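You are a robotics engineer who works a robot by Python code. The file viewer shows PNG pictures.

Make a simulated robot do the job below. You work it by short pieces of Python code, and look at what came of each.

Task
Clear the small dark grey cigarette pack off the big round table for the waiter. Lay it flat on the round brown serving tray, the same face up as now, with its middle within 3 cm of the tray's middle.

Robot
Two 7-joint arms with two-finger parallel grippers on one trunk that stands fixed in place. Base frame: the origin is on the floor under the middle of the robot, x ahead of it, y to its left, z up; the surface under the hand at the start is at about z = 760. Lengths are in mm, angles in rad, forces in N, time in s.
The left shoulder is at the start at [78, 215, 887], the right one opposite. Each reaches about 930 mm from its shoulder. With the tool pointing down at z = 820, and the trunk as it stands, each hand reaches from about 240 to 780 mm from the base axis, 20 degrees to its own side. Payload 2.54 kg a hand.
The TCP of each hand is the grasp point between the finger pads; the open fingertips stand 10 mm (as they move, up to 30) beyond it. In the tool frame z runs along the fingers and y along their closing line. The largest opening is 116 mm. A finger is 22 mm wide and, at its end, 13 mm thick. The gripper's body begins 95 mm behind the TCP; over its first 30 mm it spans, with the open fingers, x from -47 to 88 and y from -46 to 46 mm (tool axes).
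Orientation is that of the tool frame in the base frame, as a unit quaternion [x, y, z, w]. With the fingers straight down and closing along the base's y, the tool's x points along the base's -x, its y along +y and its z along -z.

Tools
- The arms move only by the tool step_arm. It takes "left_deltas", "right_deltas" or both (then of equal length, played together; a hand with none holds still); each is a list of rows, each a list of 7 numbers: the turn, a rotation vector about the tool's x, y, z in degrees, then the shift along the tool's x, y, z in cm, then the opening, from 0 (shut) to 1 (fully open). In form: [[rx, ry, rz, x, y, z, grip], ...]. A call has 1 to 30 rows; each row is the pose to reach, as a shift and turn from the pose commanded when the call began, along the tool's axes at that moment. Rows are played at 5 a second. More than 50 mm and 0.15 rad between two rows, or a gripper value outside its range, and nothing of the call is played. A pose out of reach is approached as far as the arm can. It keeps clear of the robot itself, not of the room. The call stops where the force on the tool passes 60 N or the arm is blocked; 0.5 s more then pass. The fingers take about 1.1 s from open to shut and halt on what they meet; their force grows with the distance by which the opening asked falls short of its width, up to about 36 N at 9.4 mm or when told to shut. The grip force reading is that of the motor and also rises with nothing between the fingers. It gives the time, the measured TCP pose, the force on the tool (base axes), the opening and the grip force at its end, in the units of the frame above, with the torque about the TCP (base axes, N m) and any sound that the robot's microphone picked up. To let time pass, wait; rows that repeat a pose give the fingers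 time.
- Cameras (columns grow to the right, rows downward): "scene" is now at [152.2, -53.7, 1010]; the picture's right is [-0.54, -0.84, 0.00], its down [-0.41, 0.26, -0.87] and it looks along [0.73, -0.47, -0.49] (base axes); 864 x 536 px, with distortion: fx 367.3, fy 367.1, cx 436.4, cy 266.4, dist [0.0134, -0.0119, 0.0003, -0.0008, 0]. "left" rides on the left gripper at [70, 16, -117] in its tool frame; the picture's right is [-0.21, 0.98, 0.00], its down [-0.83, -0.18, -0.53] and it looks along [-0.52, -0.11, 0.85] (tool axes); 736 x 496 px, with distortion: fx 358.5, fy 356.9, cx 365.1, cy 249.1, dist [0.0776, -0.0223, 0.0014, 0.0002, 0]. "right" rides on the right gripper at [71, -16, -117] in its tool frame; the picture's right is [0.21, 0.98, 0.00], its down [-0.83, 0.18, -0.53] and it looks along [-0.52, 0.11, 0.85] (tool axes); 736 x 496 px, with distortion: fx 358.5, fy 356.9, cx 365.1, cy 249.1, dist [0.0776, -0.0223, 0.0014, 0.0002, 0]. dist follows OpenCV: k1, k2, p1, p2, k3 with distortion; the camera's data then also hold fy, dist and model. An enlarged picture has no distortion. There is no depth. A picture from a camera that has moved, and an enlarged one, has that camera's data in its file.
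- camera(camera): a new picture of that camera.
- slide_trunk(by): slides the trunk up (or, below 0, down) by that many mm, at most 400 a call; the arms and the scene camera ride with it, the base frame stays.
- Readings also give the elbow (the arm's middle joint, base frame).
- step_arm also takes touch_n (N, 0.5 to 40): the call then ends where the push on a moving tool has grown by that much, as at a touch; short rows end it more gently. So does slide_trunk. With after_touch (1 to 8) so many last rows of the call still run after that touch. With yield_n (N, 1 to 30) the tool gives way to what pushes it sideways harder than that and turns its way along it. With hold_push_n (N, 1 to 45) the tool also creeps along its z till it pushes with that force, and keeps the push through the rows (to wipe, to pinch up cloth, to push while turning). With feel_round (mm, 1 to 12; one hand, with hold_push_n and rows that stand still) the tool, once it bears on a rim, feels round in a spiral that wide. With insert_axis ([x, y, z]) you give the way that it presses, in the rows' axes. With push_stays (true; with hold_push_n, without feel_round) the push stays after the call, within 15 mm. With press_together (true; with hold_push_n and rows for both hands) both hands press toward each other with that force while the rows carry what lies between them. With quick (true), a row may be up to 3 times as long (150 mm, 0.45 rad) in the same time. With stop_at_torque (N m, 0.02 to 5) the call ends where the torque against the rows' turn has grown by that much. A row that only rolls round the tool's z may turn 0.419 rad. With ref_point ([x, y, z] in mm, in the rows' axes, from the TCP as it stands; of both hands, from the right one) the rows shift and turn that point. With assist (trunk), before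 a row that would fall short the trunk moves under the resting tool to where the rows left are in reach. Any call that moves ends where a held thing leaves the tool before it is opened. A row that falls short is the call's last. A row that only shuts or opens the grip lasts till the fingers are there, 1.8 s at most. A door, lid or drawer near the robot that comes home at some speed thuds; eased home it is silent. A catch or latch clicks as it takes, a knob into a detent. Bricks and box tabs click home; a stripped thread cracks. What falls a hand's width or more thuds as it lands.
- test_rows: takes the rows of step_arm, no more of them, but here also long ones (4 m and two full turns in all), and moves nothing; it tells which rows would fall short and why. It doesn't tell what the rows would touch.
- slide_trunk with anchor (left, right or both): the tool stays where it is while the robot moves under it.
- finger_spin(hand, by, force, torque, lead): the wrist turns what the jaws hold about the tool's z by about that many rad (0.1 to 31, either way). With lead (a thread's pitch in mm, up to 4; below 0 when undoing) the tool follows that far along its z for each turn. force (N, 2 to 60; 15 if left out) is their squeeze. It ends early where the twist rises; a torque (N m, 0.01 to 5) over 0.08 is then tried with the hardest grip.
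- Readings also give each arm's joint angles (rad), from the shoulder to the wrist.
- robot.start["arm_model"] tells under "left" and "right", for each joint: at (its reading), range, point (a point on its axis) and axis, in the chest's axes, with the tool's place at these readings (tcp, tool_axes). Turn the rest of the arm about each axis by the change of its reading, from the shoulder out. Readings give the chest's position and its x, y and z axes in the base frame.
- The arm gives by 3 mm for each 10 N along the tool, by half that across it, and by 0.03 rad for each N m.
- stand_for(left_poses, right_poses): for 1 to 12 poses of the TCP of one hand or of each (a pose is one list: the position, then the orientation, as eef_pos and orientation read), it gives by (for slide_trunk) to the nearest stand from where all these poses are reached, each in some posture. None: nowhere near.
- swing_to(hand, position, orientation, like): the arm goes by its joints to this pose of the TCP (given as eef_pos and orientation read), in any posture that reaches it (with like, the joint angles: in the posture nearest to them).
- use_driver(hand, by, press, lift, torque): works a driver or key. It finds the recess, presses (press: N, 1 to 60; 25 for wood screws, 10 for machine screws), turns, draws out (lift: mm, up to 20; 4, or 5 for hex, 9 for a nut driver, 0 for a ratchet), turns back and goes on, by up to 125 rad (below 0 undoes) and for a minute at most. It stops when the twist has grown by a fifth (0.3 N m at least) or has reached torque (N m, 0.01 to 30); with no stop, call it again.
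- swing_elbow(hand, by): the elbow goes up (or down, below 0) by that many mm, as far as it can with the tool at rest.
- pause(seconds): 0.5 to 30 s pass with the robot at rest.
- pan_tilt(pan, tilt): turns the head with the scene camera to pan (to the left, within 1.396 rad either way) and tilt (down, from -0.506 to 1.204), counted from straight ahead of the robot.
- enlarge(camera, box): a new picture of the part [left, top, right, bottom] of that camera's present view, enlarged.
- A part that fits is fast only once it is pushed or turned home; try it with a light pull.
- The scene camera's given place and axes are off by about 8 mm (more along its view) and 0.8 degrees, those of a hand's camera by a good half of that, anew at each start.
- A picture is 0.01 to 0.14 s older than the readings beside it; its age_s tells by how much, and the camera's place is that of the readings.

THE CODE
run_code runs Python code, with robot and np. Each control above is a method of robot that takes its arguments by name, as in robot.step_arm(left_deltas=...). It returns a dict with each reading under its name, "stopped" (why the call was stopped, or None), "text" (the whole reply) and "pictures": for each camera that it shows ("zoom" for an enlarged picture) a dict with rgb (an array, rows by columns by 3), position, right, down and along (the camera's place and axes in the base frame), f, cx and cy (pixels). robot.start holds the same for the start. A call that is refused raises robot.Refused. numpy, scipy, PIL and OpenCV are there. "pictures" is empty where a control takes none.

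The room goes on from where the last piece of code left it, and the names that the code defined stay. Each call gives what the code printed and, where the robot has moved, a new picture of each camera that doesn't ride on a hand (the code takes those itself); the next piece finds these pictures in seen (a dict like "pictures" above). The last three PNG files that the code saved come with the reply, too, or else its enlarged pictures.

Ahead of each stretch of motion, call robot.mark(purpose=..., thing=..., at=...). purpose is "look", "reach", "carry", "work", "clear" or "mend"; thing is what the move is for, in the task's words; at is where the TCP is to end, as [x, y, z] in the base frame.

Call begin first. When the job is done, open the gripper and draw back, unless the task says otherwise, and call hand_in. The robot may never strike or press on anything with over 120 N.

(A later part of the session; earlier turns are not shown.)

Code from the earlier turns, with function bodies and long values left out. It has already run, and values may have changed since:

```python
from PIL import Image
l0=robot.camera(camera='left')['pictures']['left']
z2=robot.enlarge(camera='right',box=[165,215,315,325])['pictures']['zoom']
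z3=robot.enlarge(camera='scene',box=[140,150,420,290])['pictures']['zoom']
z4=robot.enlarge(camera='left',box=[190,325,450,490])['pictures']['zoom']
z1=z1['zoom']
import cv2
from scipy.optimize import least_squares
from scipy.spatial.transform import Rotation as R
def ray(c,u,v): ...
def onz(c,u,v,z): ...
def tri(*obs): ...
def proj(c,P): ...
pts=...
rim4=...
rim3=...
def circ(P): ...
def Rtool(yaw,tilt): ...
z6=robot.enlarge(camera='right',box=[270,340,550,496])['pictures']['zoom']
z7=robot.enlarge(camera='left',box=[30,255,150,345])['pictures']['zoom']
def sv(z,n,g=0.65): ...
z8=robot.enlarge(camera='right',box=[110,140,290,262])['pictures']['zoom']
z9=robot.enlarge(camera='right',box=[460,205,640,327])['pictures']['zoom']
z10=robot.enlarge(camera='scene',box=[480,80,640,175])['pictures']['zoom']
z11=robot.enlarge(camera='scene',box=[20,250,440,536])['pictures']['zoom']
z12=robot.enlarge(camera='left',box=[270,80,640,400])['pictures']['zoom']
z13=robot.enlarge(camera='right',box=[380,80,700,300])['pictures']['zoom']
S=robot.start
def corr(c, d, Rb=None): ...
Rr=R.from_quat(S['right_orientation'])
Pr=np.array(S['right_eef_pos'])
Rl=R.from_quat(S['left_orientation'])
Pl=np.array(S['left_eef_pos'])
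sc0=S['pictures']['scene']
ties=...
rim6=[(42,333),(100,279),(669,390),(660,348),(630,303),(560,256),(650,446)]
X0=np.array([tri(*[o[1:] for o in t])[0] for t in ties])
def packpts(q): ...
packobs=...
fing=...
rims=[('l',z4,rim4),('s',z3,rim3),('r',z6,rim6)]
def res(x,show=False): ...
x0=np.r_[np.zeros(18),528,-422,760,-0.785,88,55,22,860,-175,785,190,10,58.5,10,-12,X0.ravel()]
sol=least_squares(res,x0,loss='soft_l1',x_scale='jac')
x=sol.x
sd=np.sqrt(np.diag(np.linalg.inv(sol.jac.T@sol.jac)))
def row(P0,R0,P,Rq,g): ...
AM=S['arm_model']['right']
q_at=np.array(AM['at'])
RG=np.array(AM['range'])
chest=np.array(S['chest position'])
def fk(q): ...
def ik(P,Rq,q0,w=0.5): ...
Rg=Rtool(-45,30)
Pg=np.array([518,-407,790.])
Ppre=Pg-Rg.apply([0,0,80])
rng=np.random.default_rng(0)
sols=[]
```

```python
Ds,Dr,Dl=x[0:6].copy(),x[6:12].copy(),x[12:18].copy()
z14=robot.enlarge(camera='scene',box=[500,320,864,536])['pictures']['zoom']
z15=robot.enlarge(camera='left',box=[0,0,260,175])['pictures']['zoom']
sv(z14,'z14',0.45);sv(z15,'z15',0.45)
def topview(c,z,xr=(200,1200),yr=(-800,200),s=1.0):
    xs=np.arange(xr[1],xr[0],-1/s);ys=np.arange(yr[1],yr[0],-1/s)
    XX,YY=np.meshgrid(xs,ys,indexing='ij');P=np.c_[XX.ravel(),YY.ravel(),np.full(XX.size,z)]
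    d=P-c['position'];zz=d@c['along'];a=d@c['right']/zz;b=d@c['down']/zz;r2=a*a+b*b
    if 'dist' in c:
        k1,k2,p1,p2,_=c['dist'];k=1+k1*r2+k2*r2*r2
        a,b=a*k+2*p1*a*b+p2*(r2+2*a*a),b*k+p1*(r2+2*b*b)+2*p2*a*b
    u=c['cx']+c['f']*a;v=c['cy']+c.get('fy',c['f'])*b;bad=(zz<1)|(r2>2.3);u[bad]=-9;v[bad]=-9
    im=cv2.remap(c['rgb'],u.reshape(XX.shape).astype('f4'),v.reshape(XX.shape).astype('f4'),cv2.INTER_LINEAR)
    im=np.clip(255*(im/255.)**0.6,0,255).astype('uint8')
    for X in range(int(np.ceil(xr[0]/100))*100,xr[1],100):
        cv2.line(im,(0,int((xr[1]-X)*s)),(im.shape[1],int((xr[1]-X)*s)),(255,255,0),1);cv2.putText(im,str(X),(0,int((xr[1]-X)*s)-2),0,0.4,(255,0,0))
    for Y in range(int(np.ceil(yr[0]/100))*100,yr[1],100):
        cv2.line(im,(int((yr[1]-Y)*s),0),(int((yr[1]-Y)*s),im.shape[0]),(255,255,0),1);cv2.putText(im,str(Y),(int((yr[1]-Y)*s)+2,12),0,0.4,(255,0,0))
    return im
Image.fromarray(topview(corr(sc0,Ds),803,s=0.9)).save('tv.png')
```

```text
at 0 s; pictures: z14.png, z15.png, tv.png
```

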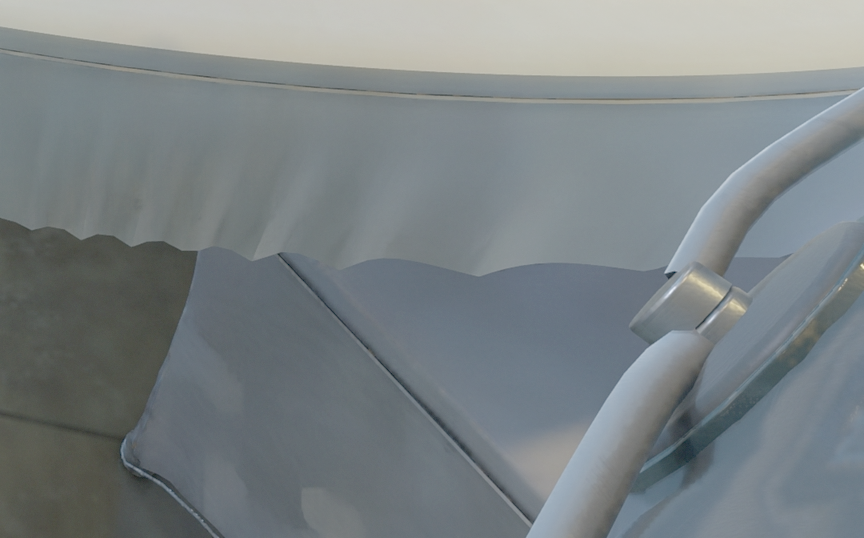

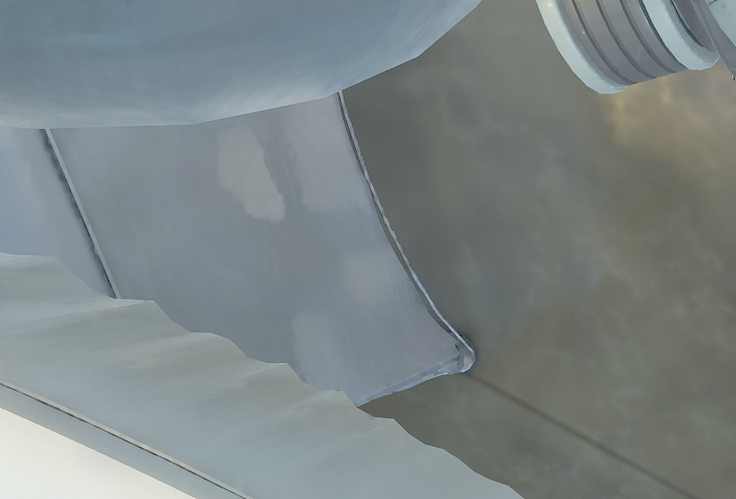

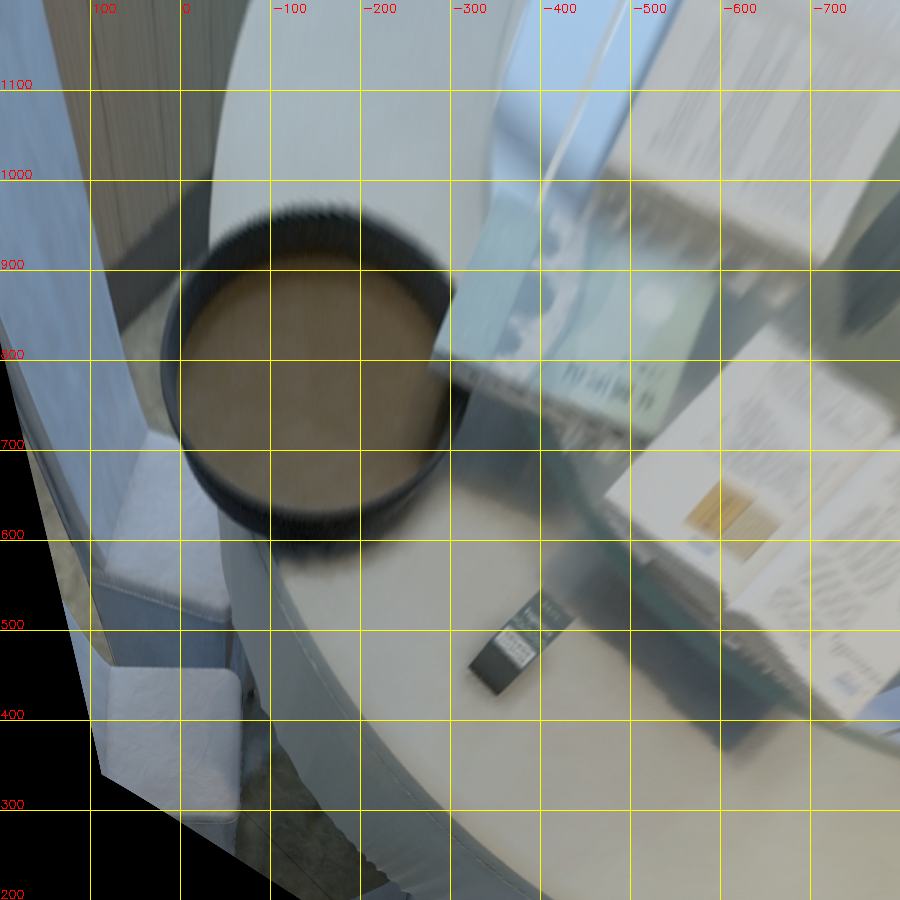

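```python
np.set_printoptions(precision=1,suppress=True)
print('foot',tri((corr(z14,Ds),125,455),(corr(z15,Dl),470,358)))
for z in (430,):
    print([onz(corr(z14,Ds),*u,z) for u in ((280,255),(530,520))],[onz(corr(z15,Dl),*u,z) for u in ((47,130),(115,297))])
Ppre=Pg-Rg.apply([0,0,110])
for q0 in ([1.9,1.23,-1.4,2.09,-1.79,1.95,-1.64],[2.2,1.23,-1.74,2.09,-1.71,1.86,-1.62]):
    q,e=ik(Ppre,Rg,np.array(q0));print(np.round(q,2).tolist(),e,Ppre)
    for s in np.linspace(0,1,11):
        p,r,J=fk(q_at+(q-q_at)*s)
        print('%.1f'%s,p,'tips',p+r.apply([0,65,10]),p+r.apply([0,-65,10]),'elbow',J[3],'wrist',J[5])
```

```text
foot (array([ 425.8, -616.6,  -18.1]), [np.float64(0.7732924093290968), np.float64(0.7732924093291297)])
[array([ 337. , -600.6,  430. ]), array([ 137.1, -554.4,  430. ])] [array([ 181.4, -560.7,  430. ]), array([ 278.1, -584.9,  430. ])]
[2.06, 1.2, -1.48, 2.08, -1.7, 1.99, -1.61] 0.0007416937186616405 [ 479.1 -368.1  885.3]
0.0 [ 354.8 -325.2  963.2] tips [ 354.8 -260.2  953.2] [ 354.8 -390.2  953.2] elbow [  70.8 -488.7 1105. ] wrist [ 354.6 -325.1 1198.2]
0.1 [ 345.  -375.4  951.5] tips [ 358.2 -311.5  943.6] [ 333.  -438.9  939.5] elbow [  40.1 -511.  1069.5] wrist [ 332.1 -380.3 1186.1]
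0.2 [ 338.6 -412.4  930.4] tips [ 362.  -351.1  925.4] [ 317.  -472.7  915.5] elbow [  22.9 -529.8 1029. ] wrist [ 316.8 -423.5 1164.1]
0.3 [ 339.4 -435.2  904. ] tips [ 370.3 -377.2  901.8] [ 310.9 -491.8  886.4] elbow [  19.8 -544.7  987.8] wrist [ 311.8 -452.2 1136.8]
0.4 [ 348.9 -444.5  877.5] tips [ 384.8 -389.4  877.1] [ 315.6 -497.8  858.2] elbow [  30.3 -555.5  950.4] wrist [ 317.5 -464.9 1109.5]
0.5 [ 366.1 -442.2  855.5] tips [ 405.4 -389.4  855.6] [ 329.8 -493.3  835.7] elbow [  52.3 -562.   920.8] wrist [ 332.  -461.7 1087.2]
0.6 [ 388.8 -431.2  841.4] tips [ 430.2 -380.   840.8] [ 350.7 -481.3  822.4] elbow [  82.5 -564.3  902. ] wrist [ 351.3 -443.8 1073.1]
0.7 [ 414.  -415.   837.2] tips [ 456.9 -365.2  834.7] [ 374.8 -464.9  819.9] elbow [ 117.2 -562.3  896.1] wrist [ 370.7 -413.5 1068.1]
0.8 [ 438.8 -397.1  843.2] tips [ 483.3 -348.8  838.4] [ 398.9 -447.2  828.7] elbow [ 151.9 -556.4  903.8] wrist [ 386.1 -374.3 1071.1]
0.9 [ 461.1 -380.6  859.4] tips [ 507.7 -334.7  852.2] [ 420.2 -430.8  847.9] elbow [ 182.4 -546.8  924.4] wrist [ 394.8 -330.  1079.1]
1.0 [ 479.1 -368.1  885.3] tips [ 528.6 -325.7  876.6] [ 436.7 -417.6  876.6] elbow [ 204.8 -533.7  956.1] wrist [ 396.  -285.1 1088.8]
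[2.25, 1.2, -1.7, 2.08, -1.65, 1.92, -1.6] 0.00011731053421280991 [ 479.1 -368.1  885.3]
0.0 [ 354.8 -325.2  963.2] tips [ 354.8 -260.2  953.2] [ 354.8 -390.2  953.2] elbow [  70.8 -488.7 1105. ] wrist [ 354.6 -325.1 1198.2]
0.1 [ 344.3 -376.9  951.1] tips [ 358.1 -313.1  943.9] [ 331.6 -440.2  938.4] elbow [  36.8 -511.3 1068.4] wrist [ 330.2 -384.1 1185.6]
0.2 [ 337.7 -414.   928.4] tips [ 362.1 -353.   925. ] [ 315.4 -473.6  911.9] elbow [  17.9 -530.3 1026. ] wrist [ 313.8 -430.1 1161.7]
0.3 [ 339.4 -435.3  900.2] tips [ 371.1 -377.7  900.2] [ 310.3 -490.8  880.4] elbow [  14.9 -545.2  983.1] wrist [ 309.1 -459.7 1131.9]
0.4 [ 350.7 -441.7  872.3] tips [ 387.1 -387.   874.6] [ 317.1 -493.8  850.3] elbow [  26.7 -555.9  945. ] wrist [ 316.5 -471.6 1102.8]
0.5 [ 369.9 -435.8  850. ] tips [ 409.2 -383.1  852.9] [ 333.8 -485.9  827.4] elbow [  50.7 -562.3  916.2] wrist [ 333.3 -466.  1080.1]
0.6 [ 394.  -421.5  836.5] tips [ 434.9 -370.   838.6] [ 356.4 -470.9  814.9] elbow [  82.6 -564.3  900.2] wrist [ 354.4 -444.8 1067. ]
0.7 [ 419.5 -403.4  833.5] tips [ 461.6 -352.9  833.3] [ 381.1 -453.1  814.1] elbow [ 117.8 -562.2  898.8] wrist [ 374.6 -411.4 1064. ]
0.8 [ 443.4 -385.9  840.9] tips [ 487.1 -336.8  837.5] [ 404.4 -436.3  824.8] elbow [ 150.9 -556.1  912.2] wrist [ 389.4 -370.2 1069. ]
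0.9 [ 463.8 -373.2  858.2] tips [ 509.8 -326.6  851.7] [ 423.6 -423.7  846. ] elbow [ 177.2 -546.4  938.9] wrist [ 396.5 -326.4 1078.4]
1.0 [ 479.1 -368.1  885.3] tips [ 528.6 -325.7  876.6] [ 436.7 -417.6  876.6] elbow [ 192.3 -533.5  975.9] wrist [ 396.  -285.1 1088.8]
at 0 s; pictures: none, as the robot has not moved
```

```python
z16=robot.enlarge(camera='scene',box=[0,90,300,390])['pictures']['zoom']
sv(z16,'z16',0.6)
z17=robot.enlarge(camera='scene',box=[190,50,480,230])['pictures']['zoom']
sv(z17,'z17',0.6)
```

```text
at 0 s; pictures: z16.png, z17.png
```

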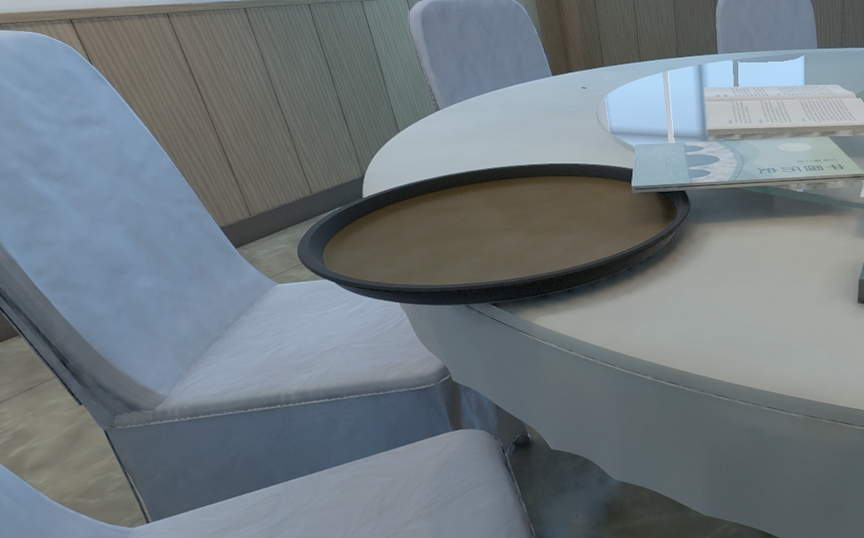

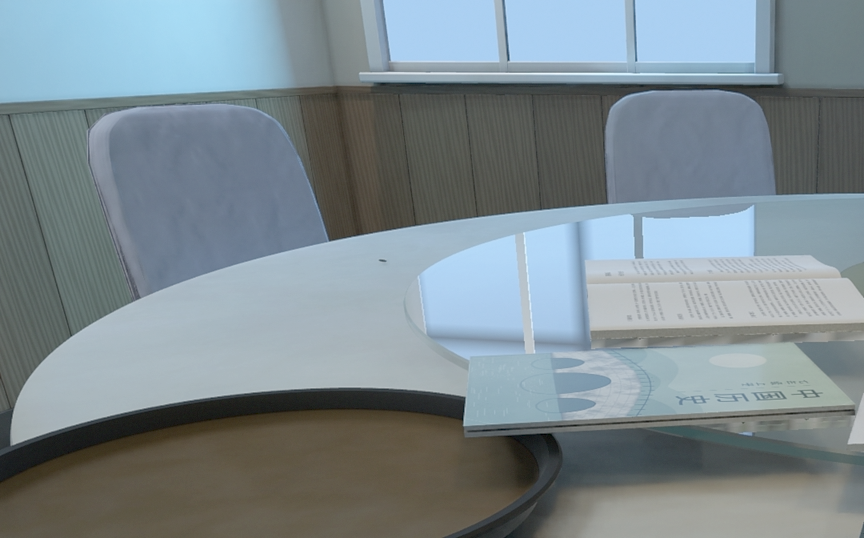

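```python
c=corr(z16,Ds)
A=onz(c,107,428,432);B=onz(c,436,383,432);print('side seam rear',A,'front',B,np.linalg.norm(A-B))
Fr=onz(c,452,372,432);ax=(A-B)/np.linalg.norm(A-B);n=np.array([ax[1],-ax[0],0])
Cn=onz(c,160,405,452);Cf=onz(c,278,283,452);print('crease',Cn,Cf,(Cn-Fr)@ax,(Cf-Fr)@ax,(Cf-A)@n)
for uv in ((240,250),(170,160),(100,70),(60,40),(10,30)):
    o,d=ray(c,*uv);P=o+d*((Cf-20*n-o)@n)/(d@n);print(uv,P,'setback',(P-Fr)@ax)
for uv in ((100,372),(50,305),(0,243)):
    o,d=ray(c,*uv);P=o+d*((A+20*n-o)@n)/(d@n);print('near',uv,P,'setback',(P-Fr)@ax)
print('foot',onz(c,527,440,-18),(onz(c,527,440,-18)-Fr)@ax)
```

```text
side seam rear [1286.6  367.7  432. ] front [1157.6  -43.2  432. ] 430.6330905689349
crease [1276.9  301.1  452. ] [1680.9  173.3  452. ] 383.09114042518934 382.1833939312441 434.3900757198121
(240, 250) [1670.5  207.   534.5] setback 411.2355625588166
(170, 160) [1684.   250.   710.3] setback 456.24206727884314
(100, 70) [1695.5  286.9  861.2] setback 494.8834612467899
(60, 40) [1705.5  318.5  907.4] setback 528.0651205380735
(10, 30) [1722.5  372.5  923.2] setback 584.6930478185977
near (100, 372) [1301.2  347.6  512.2] setback 434.69050268285974
near (50, 305) [1304.1  356.8  619.4] setback 444.36323049145517
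near (0, 243) [1307.6  367.8  708.4] setback 455.92371743137
foot [1550.7 -190.5  -18. ] -3.906061338624133
at 0 s; pictures: none, as the robot has not moved
```

```python
chest0=np.array(S['chest position'])
print(robot.stand_for(right_poses=[list(Ppre)+list(Rg.as_quat()),list(Pg)+list(Rg.as_quat()),[835,-163,830]+list(Rtool(4,30).as_quat()),[835,-163,792]+list(Rtool(4,30).as_quat())])['by'])
for up,anch in ((0,0),(60,0),(60,1),(100,0),(100,1)):
    chest=chest0+[0,0,up]
    qs=ik(Pr,Rr,q_at)[0] if anch else q_at
    for back in (80,110):
        Ppre=Pg-Rg.apply([0,0,back])
        q,e=ik(Ppre,Rg,np.array([1.8,1.23,-1.3,2.09,-1.79,1.8,-1.64]))
        path=[fk(qs+(q-qs)*s) for s in np.linspace(0,1,31)]
        TP=np.array([a[0] for a in path]);E=np.array([a[2][3] for a in path]);d=(Ppre-TP[0])/np.linalg.norm(Ppre-TP[0]);dev=np.linalg.norm(np.cross(TP-TP[0],d),axis=1).max()
        print(up,anch,back,np.round(q,2).tolist(),'dev %.0f minz %.0f (end %.0f) len %.0f chair gap %.0f'%(dev,TP[:,2].min(),Ppre[2],np.linalg.norm(np.diff(TP,axis=0),axis=1).sum(),np.linalg.norm(E-[-80,-560,895],axis=1).min()))
chest=chest0
```

```text
100.0
0 0 80 [1.84, 1.23, -1.32, 2.09, -1.79, 1.98, -1.64] dev 128 minz 825 (end 859) len 353 chair gap 129
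0 0 110 [2.06, 1.2, -1.48, 2.08, -1.7, 1.99, -1.61] dev 129 minz 837 (end 885) len 346 chair gap 124
60 0 80 [1.74, 1.29, -1.38, 2.17, -1.87, 1.86, -1.59] dev 124 minz 844 (end 859) len 368 chair gap 160
60 0 110 [1.79, 1.26, -1.34, 2.18, -1.81, 1.93, -1.57] dev 125 minz 863 (end 885) len 352 chair gap 160
60 1 80 [1.74, 1.29, -1.38, 2.17, -1.87, 1.86, -1.59] dev 97 minz 839 (end 859) len 291 chair gap 165
60 1 110 [1.79, 1.26, -1.34, 2.18, -1.81, 1.93, -1.57] dev 98 minz 857 (end 885) len 278 chair gap 165
100 0 80 [1.67, 1.31, -1.43, 2.21, -1.94, 1.78, -1.55] dev 124 minz 852 (end 859) len 386 chair gap 186
100 0 110 [1.72, 1.29, -1.39, 2.23, -1.88, 1.86, -1.53] dev 123 minz 873 (end 885) len 367 chair gap 186
100 1 80 [1.67, 1.31, -1.43, 2.21, -1.94, 1.78, -1.55] dev 81 minz 846 (end 859) len 263 chair gap 192
100 1 110 [1.72, 1.29, -1.39, 2.23, -1.88, 1.86, -1.53] dev 81 minz 864 (end 885) len 247 chair gap 192
at 0 s; pictures: scene
```

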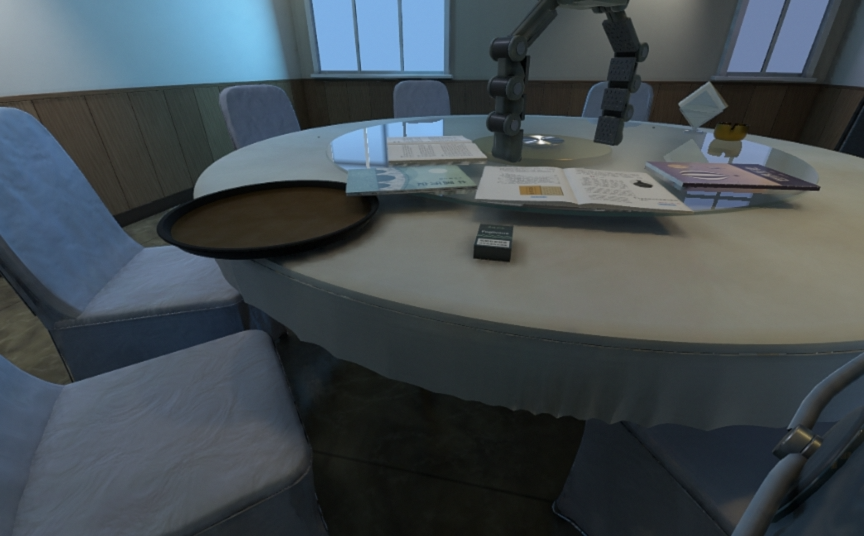

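```python
def show(r):
    print('stopped:',r['stopped'],'t',r['t'])
    for k in ('right_eef_pos','right_orientation','right_ft_force','right_wrist_torque','right_gripper_width','right_gripper_force','right_joint angles','right_elbow','chest position'):print(' ',k,list(r[k]) if hasattr(r[k],'__len__') else r[k])
Pg=np.array([519,-407,790.]);Ppre=Pg-Rg.apply([0,0,100])
robot.mark(purpose='reach',thing='cigarette pack',at=Pg.tolist())
r1=robot.slide_trunk(by=100,anchor='right');show(r1)
chest=np.array(r1['chest position'])
ql,e=ik(Ppre,Rg,np.array([1.8,1.23,-1.3,2.09,-1.79,1.8,-1.64]));print(ql.round(2).tolist())
if r1['stopped'] is None:
    r2=robot.swing_to(hand='right',position=Ppre.tolist(),orientation=Rg.as_quat().tolist(),like=ql.tolist());show(r2)
    rA=robot.camera(camera='right')['pictures']['right'];sv(rA,'rA',0.8)
    lA=robot.camera(camera='left')['pictures']['left'];sv(lA,'lA',0.8)
```

```text
stopped: None t 2.2
  right_eef_pos [355.4, -326.0, 963.6]
  right_orientation [0.0, 1.0, 0.0, 0.0]
  right_ft_force [-0.3, -0.4, 0.3]
  right_wrist_torque [0.02, -0.03, -0.01]
  right_gripper_width 115.9
  right_gripper_force 0.0
  right_joint angles [0.117, 2.066, 0.332, 2.145, -0.911, 1.646, -2.485]
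  right_elbow [78.3, -519.8, 1161.1]
  chest position [48.0, 0.2, 986.4]
[1.7, 1.29, -1.4, 2.22, -1.9, 1.83, -1.54]
stopped: None t 5.8
  right_eef_pos [484.0, -371.9, 875.8]
  right_orientation [0.37, 0.892, -0.1, 0.238]
  right_ft_force [-0.1, -0.2, -0.2]
  right_wrist_torque [0.04, 0.01, 0.01]
  right_gripper_width 115.9
  right_gripper_force 0.1
  right_joint angles [1.656, 1.292, -1.354, 2.215, -1.906, 1.847, -1.545]
  right_elbow [192.2, -546.4, 1000.1]
  chest position [48.0, 0.2, 986.3]
at 6 s; pictures: scene, rA.png, lA.png
```

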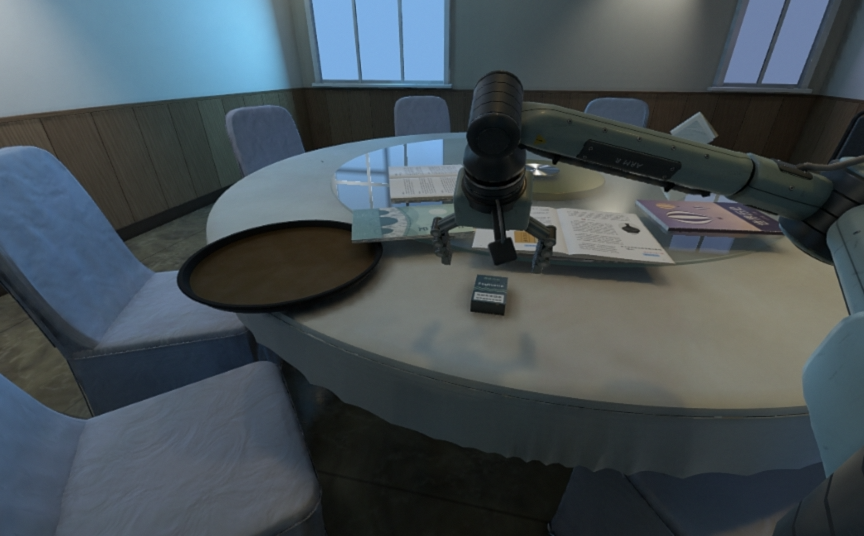

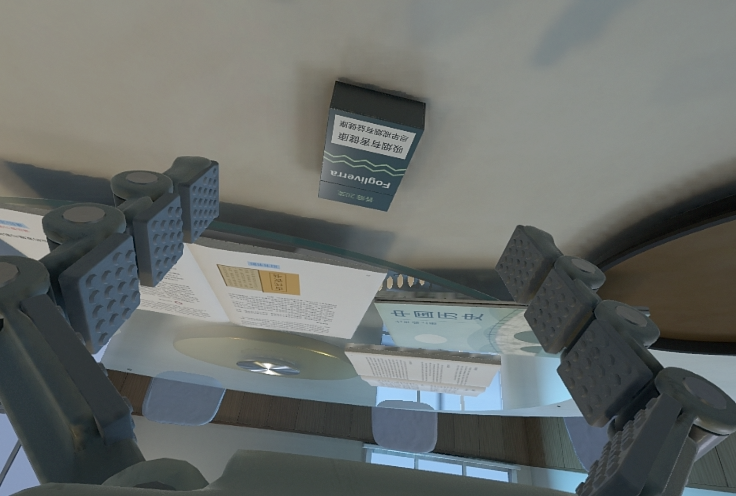

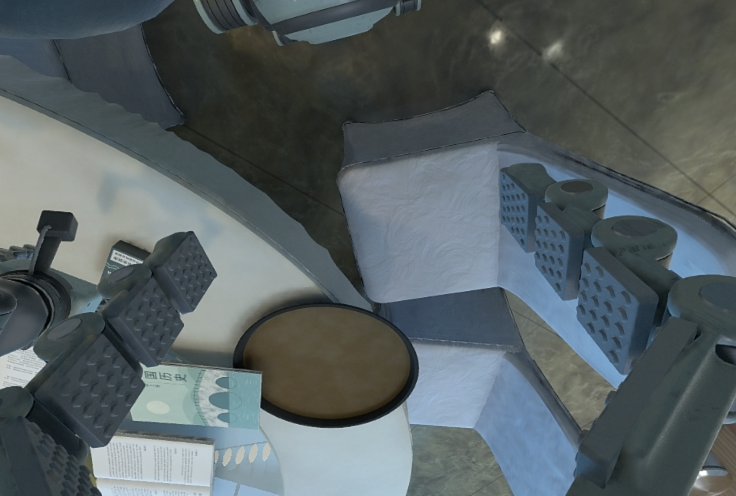

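```python
zA=robot.enlarge(camera='right',box=[270,70,480,222])['pictures']['zoom'];sv(zA,'zA',0.7)
zB=robot.enlarge(camera='scene',box=[420,235,570,328])['pictures']['zoom'];sv(zB,'zB',0.6)
zC=robot.enlarge(camera='scene',box=[165,190,405,330])['pictures']['zoom'];sv(zC,'zC',0.6)
P=packpts(x[18:25])
for k in P: print(k,proj(corr(zA,Dr),P[k])[0],proj(corr(zB,Ds),P[k])[0])
```

```text
nlb [529.5 103.8] [289.4 438.5]
nrb [235.5  31. ] [484.5 463. ]
flb [412.4 386.3] [325.4 283.7]
frb [192.7 338.9] [499.3 303.1]
nl [525.3 189.2] [292.9 373.8]
nr [215.8 115.4] [491.6 397.7]
fl [405.  459.5] [329.1 223.8]
fr [176.8 412. ] [505.9 242.6]
at 6 s; pictures: zA.png, zB.png, zC.png
```

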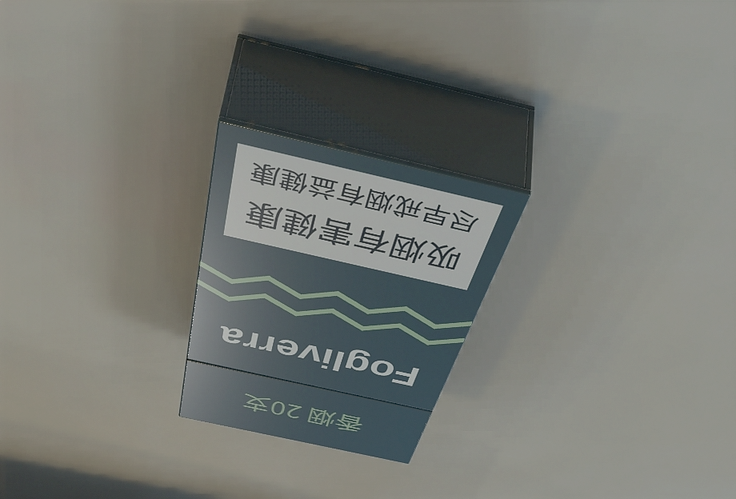

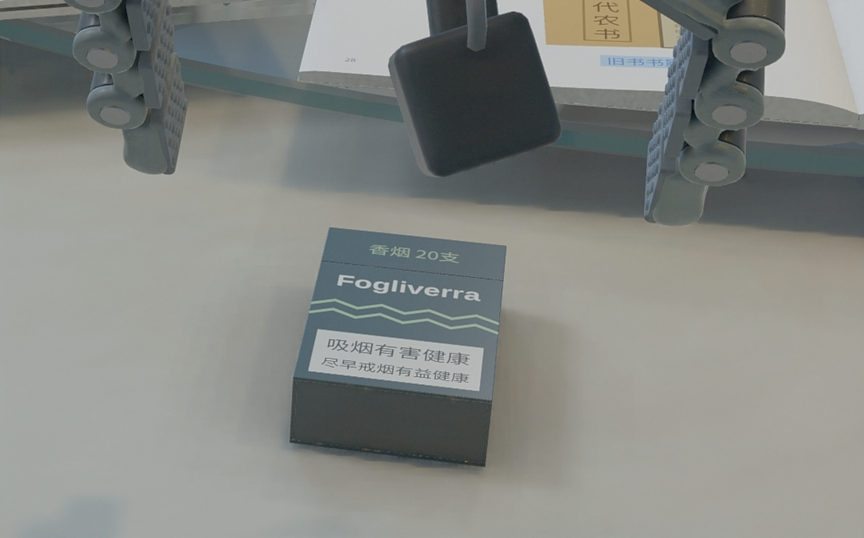

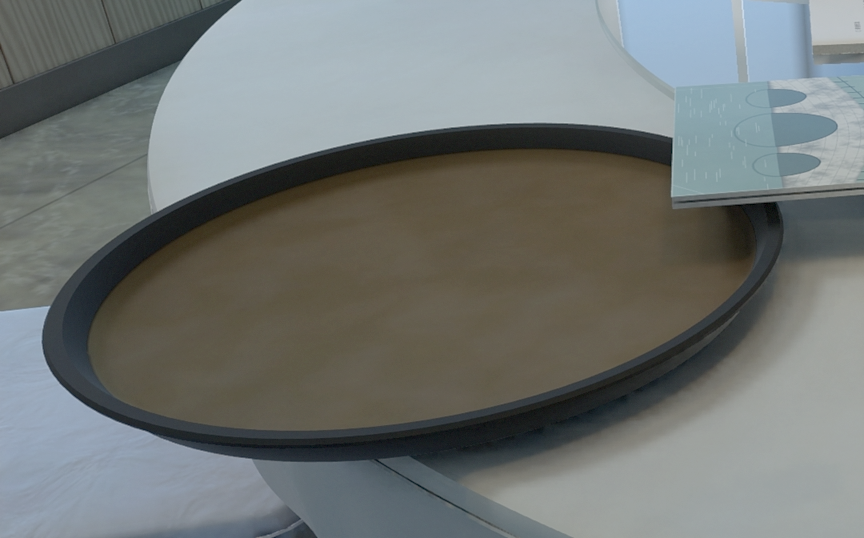

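```python
np.set_printoptions(precision=3,suppress=True)
packobs+= [('r',zA,'nlb',(534,106)),('r',zA,'nrb',(239,34)),('r',zA,'nl',(530,194)),('r',zA,'nr',(219,121)),('r',zA,'fl',(408,463)),('r',zA,'fr',(179,416)),
 ('s',zB,'nlb',(290,442)),('s',zB,'nrb',(485,466)),('s',zB,'nl',(293,376)),('s',zB,'nr',(492,400)),('s',zB,'fl',(329,227)),('s',zB,'fr',(507,245))]
ties[0].append(('s',zC,671,196));ties[1].append(('s',zC,676,87))
rimC=[(42,340),(60,289),(150,215),(270,166),(400,134),(520,123),(640,130),(784,228),(300,438),(100,405),(500,412),(700,333)]
rims.append(('s',zC,rimC))
sol=least_squares(res,x,loss='soft_l1',x_scale='jac');x=sol.x;res(x,True)
sd=np.sqrt(np.diag(np.linalg.inv(sol.jac.T@sol.jac)))
print('cams',x[:18].reshape(3,6));print('pack',x[18:25],sd[18:25]);print('tray',x[25:29],sd[25:29]);print('fing',x[29:33]);print(x[33:].reshape(-1,3))
Ds,Dr,Dl=x[0:6].copy(),x[6:12].copy(),x[12:18].copy()
# tray floor height from the far edge of the brown inlay
fl=[(corr(zC,Ds),u) for u in [(89,345),(110,295),(170,244),(300,184),(420,156),(530,148),(640,158)]]+[(corr(z4,Dl),u) for u in [(638,250),(600,331),(500,392),(380,411),(260,393),(104,240)]]
s=least_squares(lambda a:[np.linalg.norm(onz(c,*u,a[0])[:2]-x[25:27])-a[1] for c,u in fl],[765,170]);print('floor',s.x,s.fun)
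Pc=np.array(r2['right_eef_pos']);Rc=R.from_quat(r2['right_orientation'])
for X in (835,850,860):
    rows=[row(Pc,Rc,Pg,Rg,.7),row(Pc,Rc,[530,-395,850],Rtool(-42,30),.7),row(Pc,Rc,[X-30,-170,850],Rtool(4,30),.7),row(Pc,Rc,[X,-163,820],Rtool(4,30),.7),row(Pc,Rc,[X,-163,792],Rtool(4,30),.7)]
    print(X,robot.test_rows(right_deltas=rows)['text'])
```

```text
prior [ 1.4  0.1  0.   1.9  0.1 -1.8 -0.   0.3 -0.8 -0.8  1.7  0.2 -0.3  1.
  0.2  1.5  0.6  0.6  0.1  0.7]
pack [-0.3 -0.2 -0.  -0.1 -0.1  0.7 -0.  -0.1  0.  -0.1 -0.1  0.3  0.2  0.
 -0.5  0.8 -0.4  0.4  0.1  0.1  0.6 -0.7  0.4 -0.4  0.2  0.1 -0.4 -0.1
  0.  -0.3 -0.1  0.7 -0.2  0.1 -0.3 -0.  -0.1 -0.6 -0.1 -0.1  0.3 -0.4
 -0.2 -0.4 -0.  -0.2  0.1  0.1  0.  -0.1  0.4 -0.5 -0.4 -0.1]
fing [-1.2 -0.6 -1.2 -3.1  1.2  0.7  1.2  0.6  1.1  0.2  1.2 -1.  -1.3 -0.
 -0.5  1.2  0.3 -0.   0.4  0.3  0.7 -0.2  0.2 -0.1  0.5 -0.3 -1.   0.1
  1.2  0.1  0.8 -2.  -2.5  0.1 -0.4  2.4 -0.4 -0.7 -0.5 -1.   4.6  0.9]
ties [-0.1  0.6 -0.1  0.9  0.4  0.4  0.7  0.5  0.5 -0.2  0.3 -0.2 -0.1 -0.2
 -0.  -0.1 -0.   0.1 -0.  -0.1 -0.   0.1  0.1  0.4  0.1 -0.3  0.  -0.
  0.  -0. ]
rim [-0.1 -0.3 -0.4 -0.2  0.6  0.2 -0.4 -0.6 -0.2  0.5  0.6  0.6  0.4  0.5
 -0.4  0.2 -0.3  0.1  0.1  0.1  0.2  1.3 -1.   0.3  0.1 -0.5  1.  -0.1
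 -0.6  0.2  0.9  0.4  0.5 -0.1 -0.  -0.5  0.  -0.1 -0.  -0.1 -0.8 -0.6
 -0.7 -0.3]
cams [[  0.017   0.001   0.     11.268   0.587 -18.434]
 [ -0.      0.002  -0.005  -3.361   6.674   0.718]
 [ -0.002   0.007   0.001   6.047   2.534   2.448]]
pack [ 537.535 -424.354  760.595   -0.783   88.403   55.888   22.582] [0.638 0.827 1.357 0.002 0.463 0.227 0.207]
tray [ 856.589 -161.681  786.707  190.131] [2.349 1.121 1.639 0.799]
fing [ 10.652  59.188   8.124 -15.091]
[[ 806.177 -280.07   806.794]
 [ 973.023 -347.541  809.52 ]
 [ 550.765  406.937  -12.042]
 [ 557.103  356.705  437.559]
 [ 546.792  -82.769   -9.282]
 [ 986.791  285.183  456.694]]
floor [775.343 172.001] [ 1.642  0.262 -1.205  0.703  1.508 -0.361 -0.595  1.458 -4.336 -2.634
  1.063  1.872  0.622]
835 every row is in reach
850 every row is in reach
860 every row is in reach
at 6 s; pictures: scene
```

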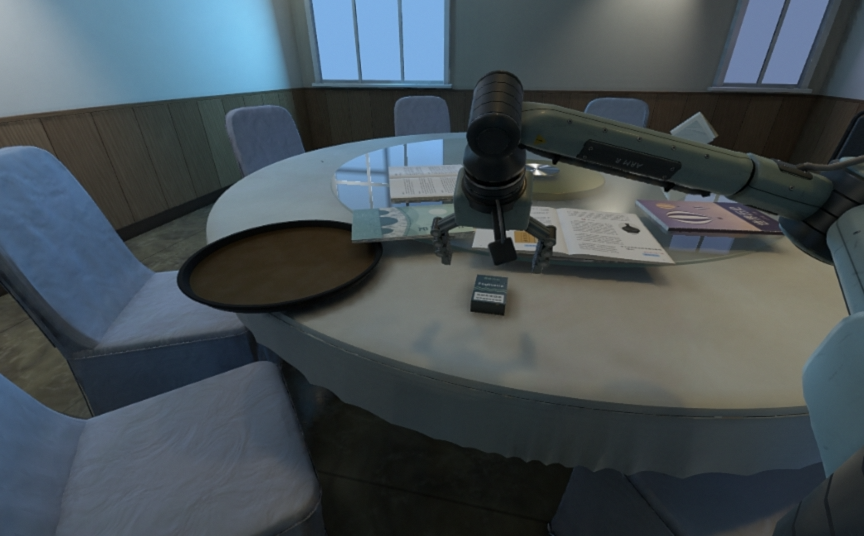

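```python
pk=x[18:25].copy();tray=x[25:29].copy()
a=np.array([np.cos(pk[3]),np.sin(pk[3]),0])
Pg=np.array([pk[0],pk[1],794.0])-14*a
def ease(s): return 3*s*s-2*s**3
N=8;rows=[]
for i in range(1,N+1):
    s=ease(i/N);g=1+(0.63-1)*min(1,i/5)
    rows.append(row(Ppre,Rg,Ppre+(Pg-Ppre)*s,Rg,g))
robot.mark(purpose='reach',thing='cigarette pack',at=Pg.tolist())
r3=robot.step_arm(right_deltas=rows);show(r3);print(Pg)
rB=robot.camera(camera='right')['pictures']['right'];sv(rB,'rB',0.7)
zD=robot.enlarge(camera='right',box=[200,90,540,320])['pictures']['zoom'];sv(zD,'zD',0.7)
zE=robot.enlarge(camera='scene',box=[420,245,570,338])['pictures']['zoom'];sv(zE,'zE',0.6)
```

```text
stopped: None t 7.7
  right_eef_pos [527.6, -414.6, 793.9]
  right_orientation [0.37, 0.893, -0.1, 0.237]
  right_ft_force [0.8, -0.3, 0.2]
  right_wrist_torque [0.01, -0.03, 0.02]
  right_gripper_width 73.1
  right_gripper_force 0.0
  right_joint angles [1.487, 1.319, -1.445, 2.073, -2.087, 1.602, -1.625]
  right_elbow [182.8, -548.9, 980.2]
  chest position [48.0, 0.2, 986.3]
[ 527.617 -414.473  794.   ]
at 8 s; pictures: scene, rB.png, zD.png, zE.png
```

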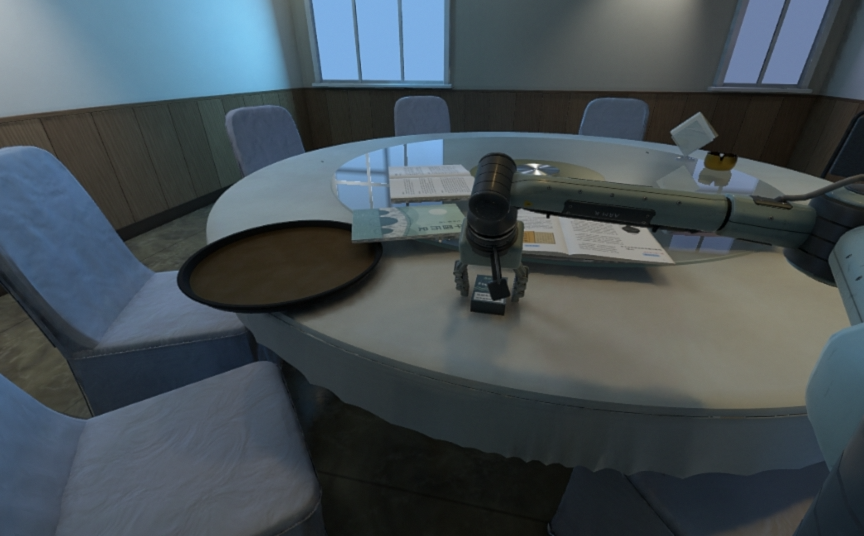

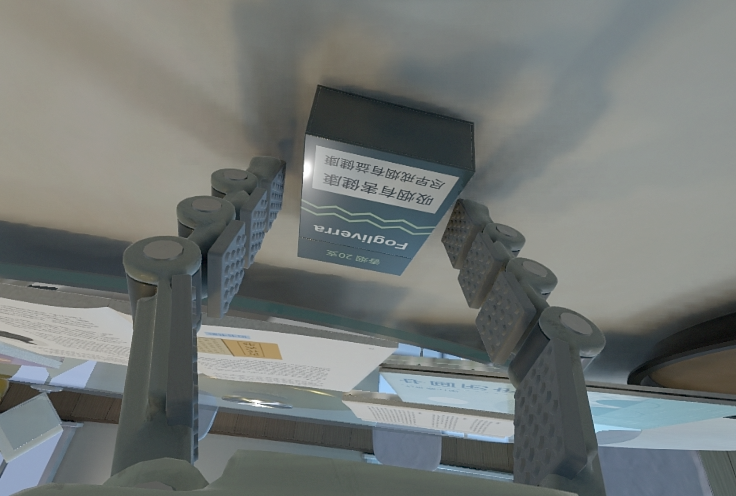

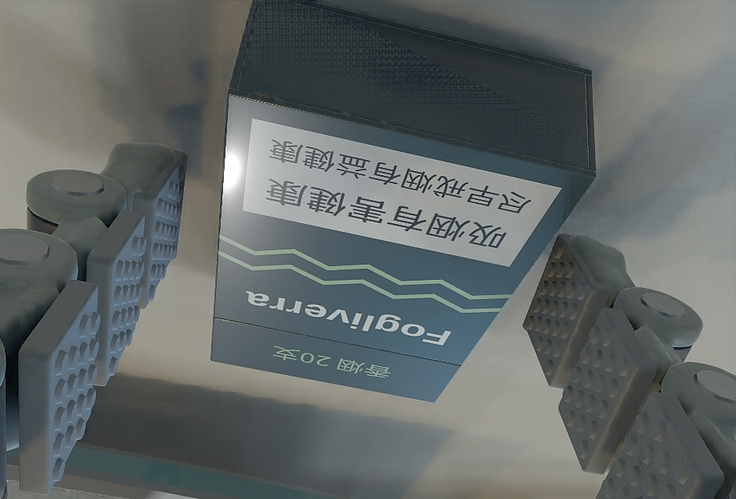

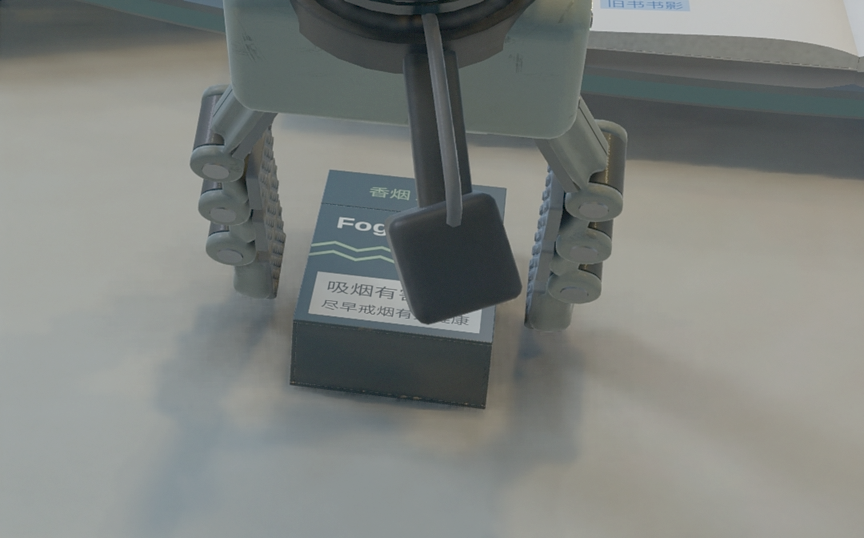

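```python
Pc=np.array(r3['right_eef_pos']);Rc=R.from_quat(r3['right_orientation'])
c=corr(zD,Dr)
for uv,xx in (((186,155),10.6),((177,255),-10.6),((559,235),10.6),((523,325),-10.6)):
    o,d=ray(c,*uv);o=Rc.inv().apply(o-Pc);d=Rc.inv().apply(d);p=o+d*(xx-o[0])/d[0];print(p,Pc+Rc.apply(p))
P=packpts(pk)
for k in P: print(k,proj(c,P[k])[0],Rc.inv().apply(P[k]-Pc))
print(tri((c,186,155),(corr(zE,Ds),527,327)),tri((c,559,235),(corr(zE,Ds),277,297)))
```

```text
[ 10.6   -38.546  25.317] [ 502.644 -444.285  766.788]
[-10.6   -37.995  24.57 ] [ 515.791 -456.63   777.97 ]
[10.6   37.173 25.489] [ 556.302 -390.862  766.395]
[-10.6    36.623  24.208] [ 568.484 -403.795  778.045]
nlb [591.306  80.71 ] [42.856 28.063 13.73 ]
nrb [261.569   1.249] [ 42.801 -27.825  13.969]
flb [442.206 327.575] [-33.855  28.326  57.668]
frb [233.754 286.246] [-33.91  -27.562  57.907]
nl [595.43  185.267] [31.632 27.99  -5.865]
nr [234.984 104.178] [ 31.577 -27.898  -5.626]
fl [436.643 404.679] [-45.079  28.253  38.073]
fr [216.338 363.602] [-45.134 -27.635  38.312]
(array([ 499.407, -439.594,  771.348]), [np.float64(0.03702337626358064), np.float64(0.0370233762636342)]) (array([ 554.646, -390.14 ,  768.308]), [np.float64(0.45435981663584907), np.float64(0.4543598166356109)])
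at 8 s; pictures: none, as the robot has not moved
```

```python
G=51/116
r4=robot.step_arm(right_deltas=[[0,0,0,0,0,0,G]]);show(r4)
zF=robot.enlarge(camera='right',box=[200,70,540,300])['pictures']['zoom'];sv(zF,'zF',0.7)
```

```text
stopped: None t 8.7
  right_eef_pos [527.6, -414.7, 793.8]
  right_orientation [0.37, 0.893, -0.1, 0.237]
  right_ft_force [-0.1, 0.4, 0.0]
  right_wrist_torque [0.06, 0.0, 0.02]
  right_gripper_width 56.2
  right_gripper_force 13.6
  right_joint angles [1.487, 1.319, -1.445, 2.073, -2.087, 1.6, -1.625]
  right_elbow [182.8, -548.9, 980.2]
  chest position [48.0, 0.2, 986.3]
at 9 s; pictures: scene, zF.png
```

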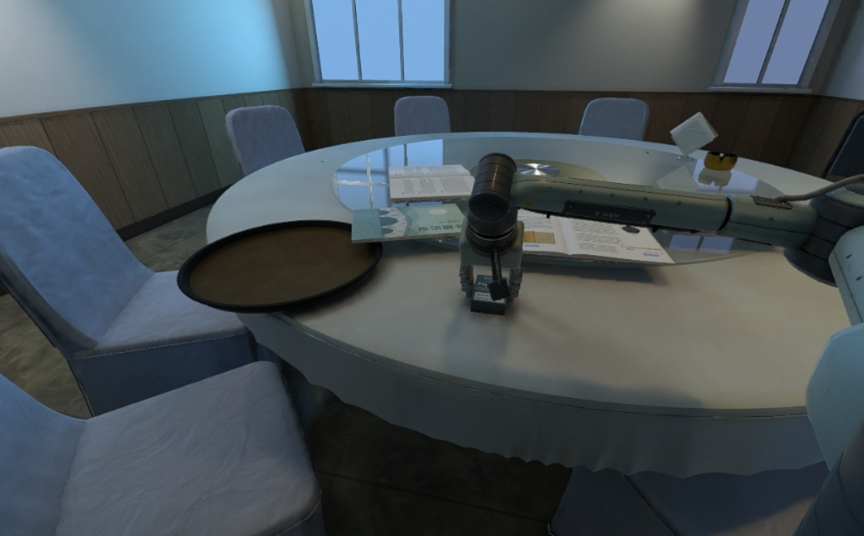

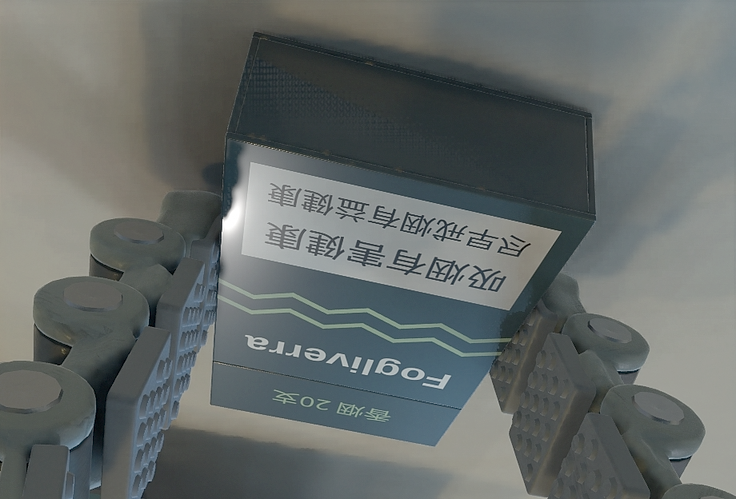

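```python
from scipy.special import comb
yawP=4;Rp=Rtool(yawP,30);ap=np.array([np.cos(np.radians(yawP)),np.sin(np.radians(yawP)),0])
Ph=np.array([tray[0],tray[1],822.])-14*ap
ctrl=np.array([Pg,Pg+[0,0,95],[560,-320,890],[760,-180,885],Ph+[0,0,65],Ph])
u=np.linspace(0,1,400);Bz=sum(comb(5,i)*(u**i*(1-u)**(5-i))[:,None]*ctrl[i] for i in range(6))
Ls=np.r_[0,np.cumsum(np.linalg.norm(np.diff(Bz,axis=0),axis=1))]
N=17;rows=[];prev=Pg
for i in range(1,N+1):
    s=ease(i/N);p=np.array([np.interp(s*Ls[-1],Ls,Bz[:,k]) for k in range(3)])
    yw=-45+(yawP+45)*np.clip((s-0.04)/0.9,0,1)
    rows.append(row(Pg,Rg,p,Rtool(yw,30),G));print(p.round(),round(yw,1),round(np.linalg.norm(p-prev),1));prev=p
t=robot.test_rows(right_deltas=rows)['text'];print(t)
if 'every row' in t:
    robot.mark(purpose='carry',thing='cigarette pack',at=[Ph[0],Ph[1],801.])
    r5=robot.step_arm(right_deltas=rows);show(r5)
    rC=robot.camera(camera='right')['pictures']['right'];sv(rC,'rC',0.7)
    zG=robot.enlarge(camera='scene',box=[165,190,405,330])['pictures']['zoom'];sv(zG,'zG',0.6)
    zH=robot.enlarge(camera='left',box=[215,285,440,440])['pictures']['zoom'];sv(zH,'zH',0.6)
```

```text
[ 528. -414.  799.] -45.0 4.8
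[ 528. -413.  812.] -45.0 13.6
[ 532. -406.  832.] -42.7 21.1
[ 542. -390.  852.] -39.6 27.4
[ 560. -367.  866.] -35.8 32.8
[ 584. -340.  874.] -31.6 37.0
[ 613. -312.  879.] -27.1 39.9
[ 644. -285.  882.] -22.4 41.7
[ 677. -259.  883.] -17.6 42.3
[ 711. -234.  882.] -12.8 41.7
[ 744. -212.  879.] -8.3 39.9
[ 776. -193.  875.] -4.1 37.0
[ 804. -179.  867.] -0.4 32.9
[ 827. -168.  856.] 2.8 27.5
[ 839. -164.  840.] 4.0 20.9
[ 842. -163.  827.] 4.0 13.5
[ 843. -163.  822.] 4.0 4.8
every row is in reach
stopped: None t 12.5
  right_eef_pos [842.7, -162.4, 822.0]
  right_orientation [-0.034, 0.965, 0.009, 0.261]
  right_ft_force [0.1, 0.2, 0.0]
  right_wrist_torque [0.03, -0.05, 0.02]
  right_gripper_width 56.2
  right_gripper_force 14.2
  right_joint angles [1.555, 0.326, -1.384, 0.813, -1.922, 1.21, -2.709]
  right_elbow [415.9, -306.3, 983.5]
  chest position [47.4, 0.2, 988.8]
at 12 s; pictures: scene, rC.png, zG.png, zH.png
```

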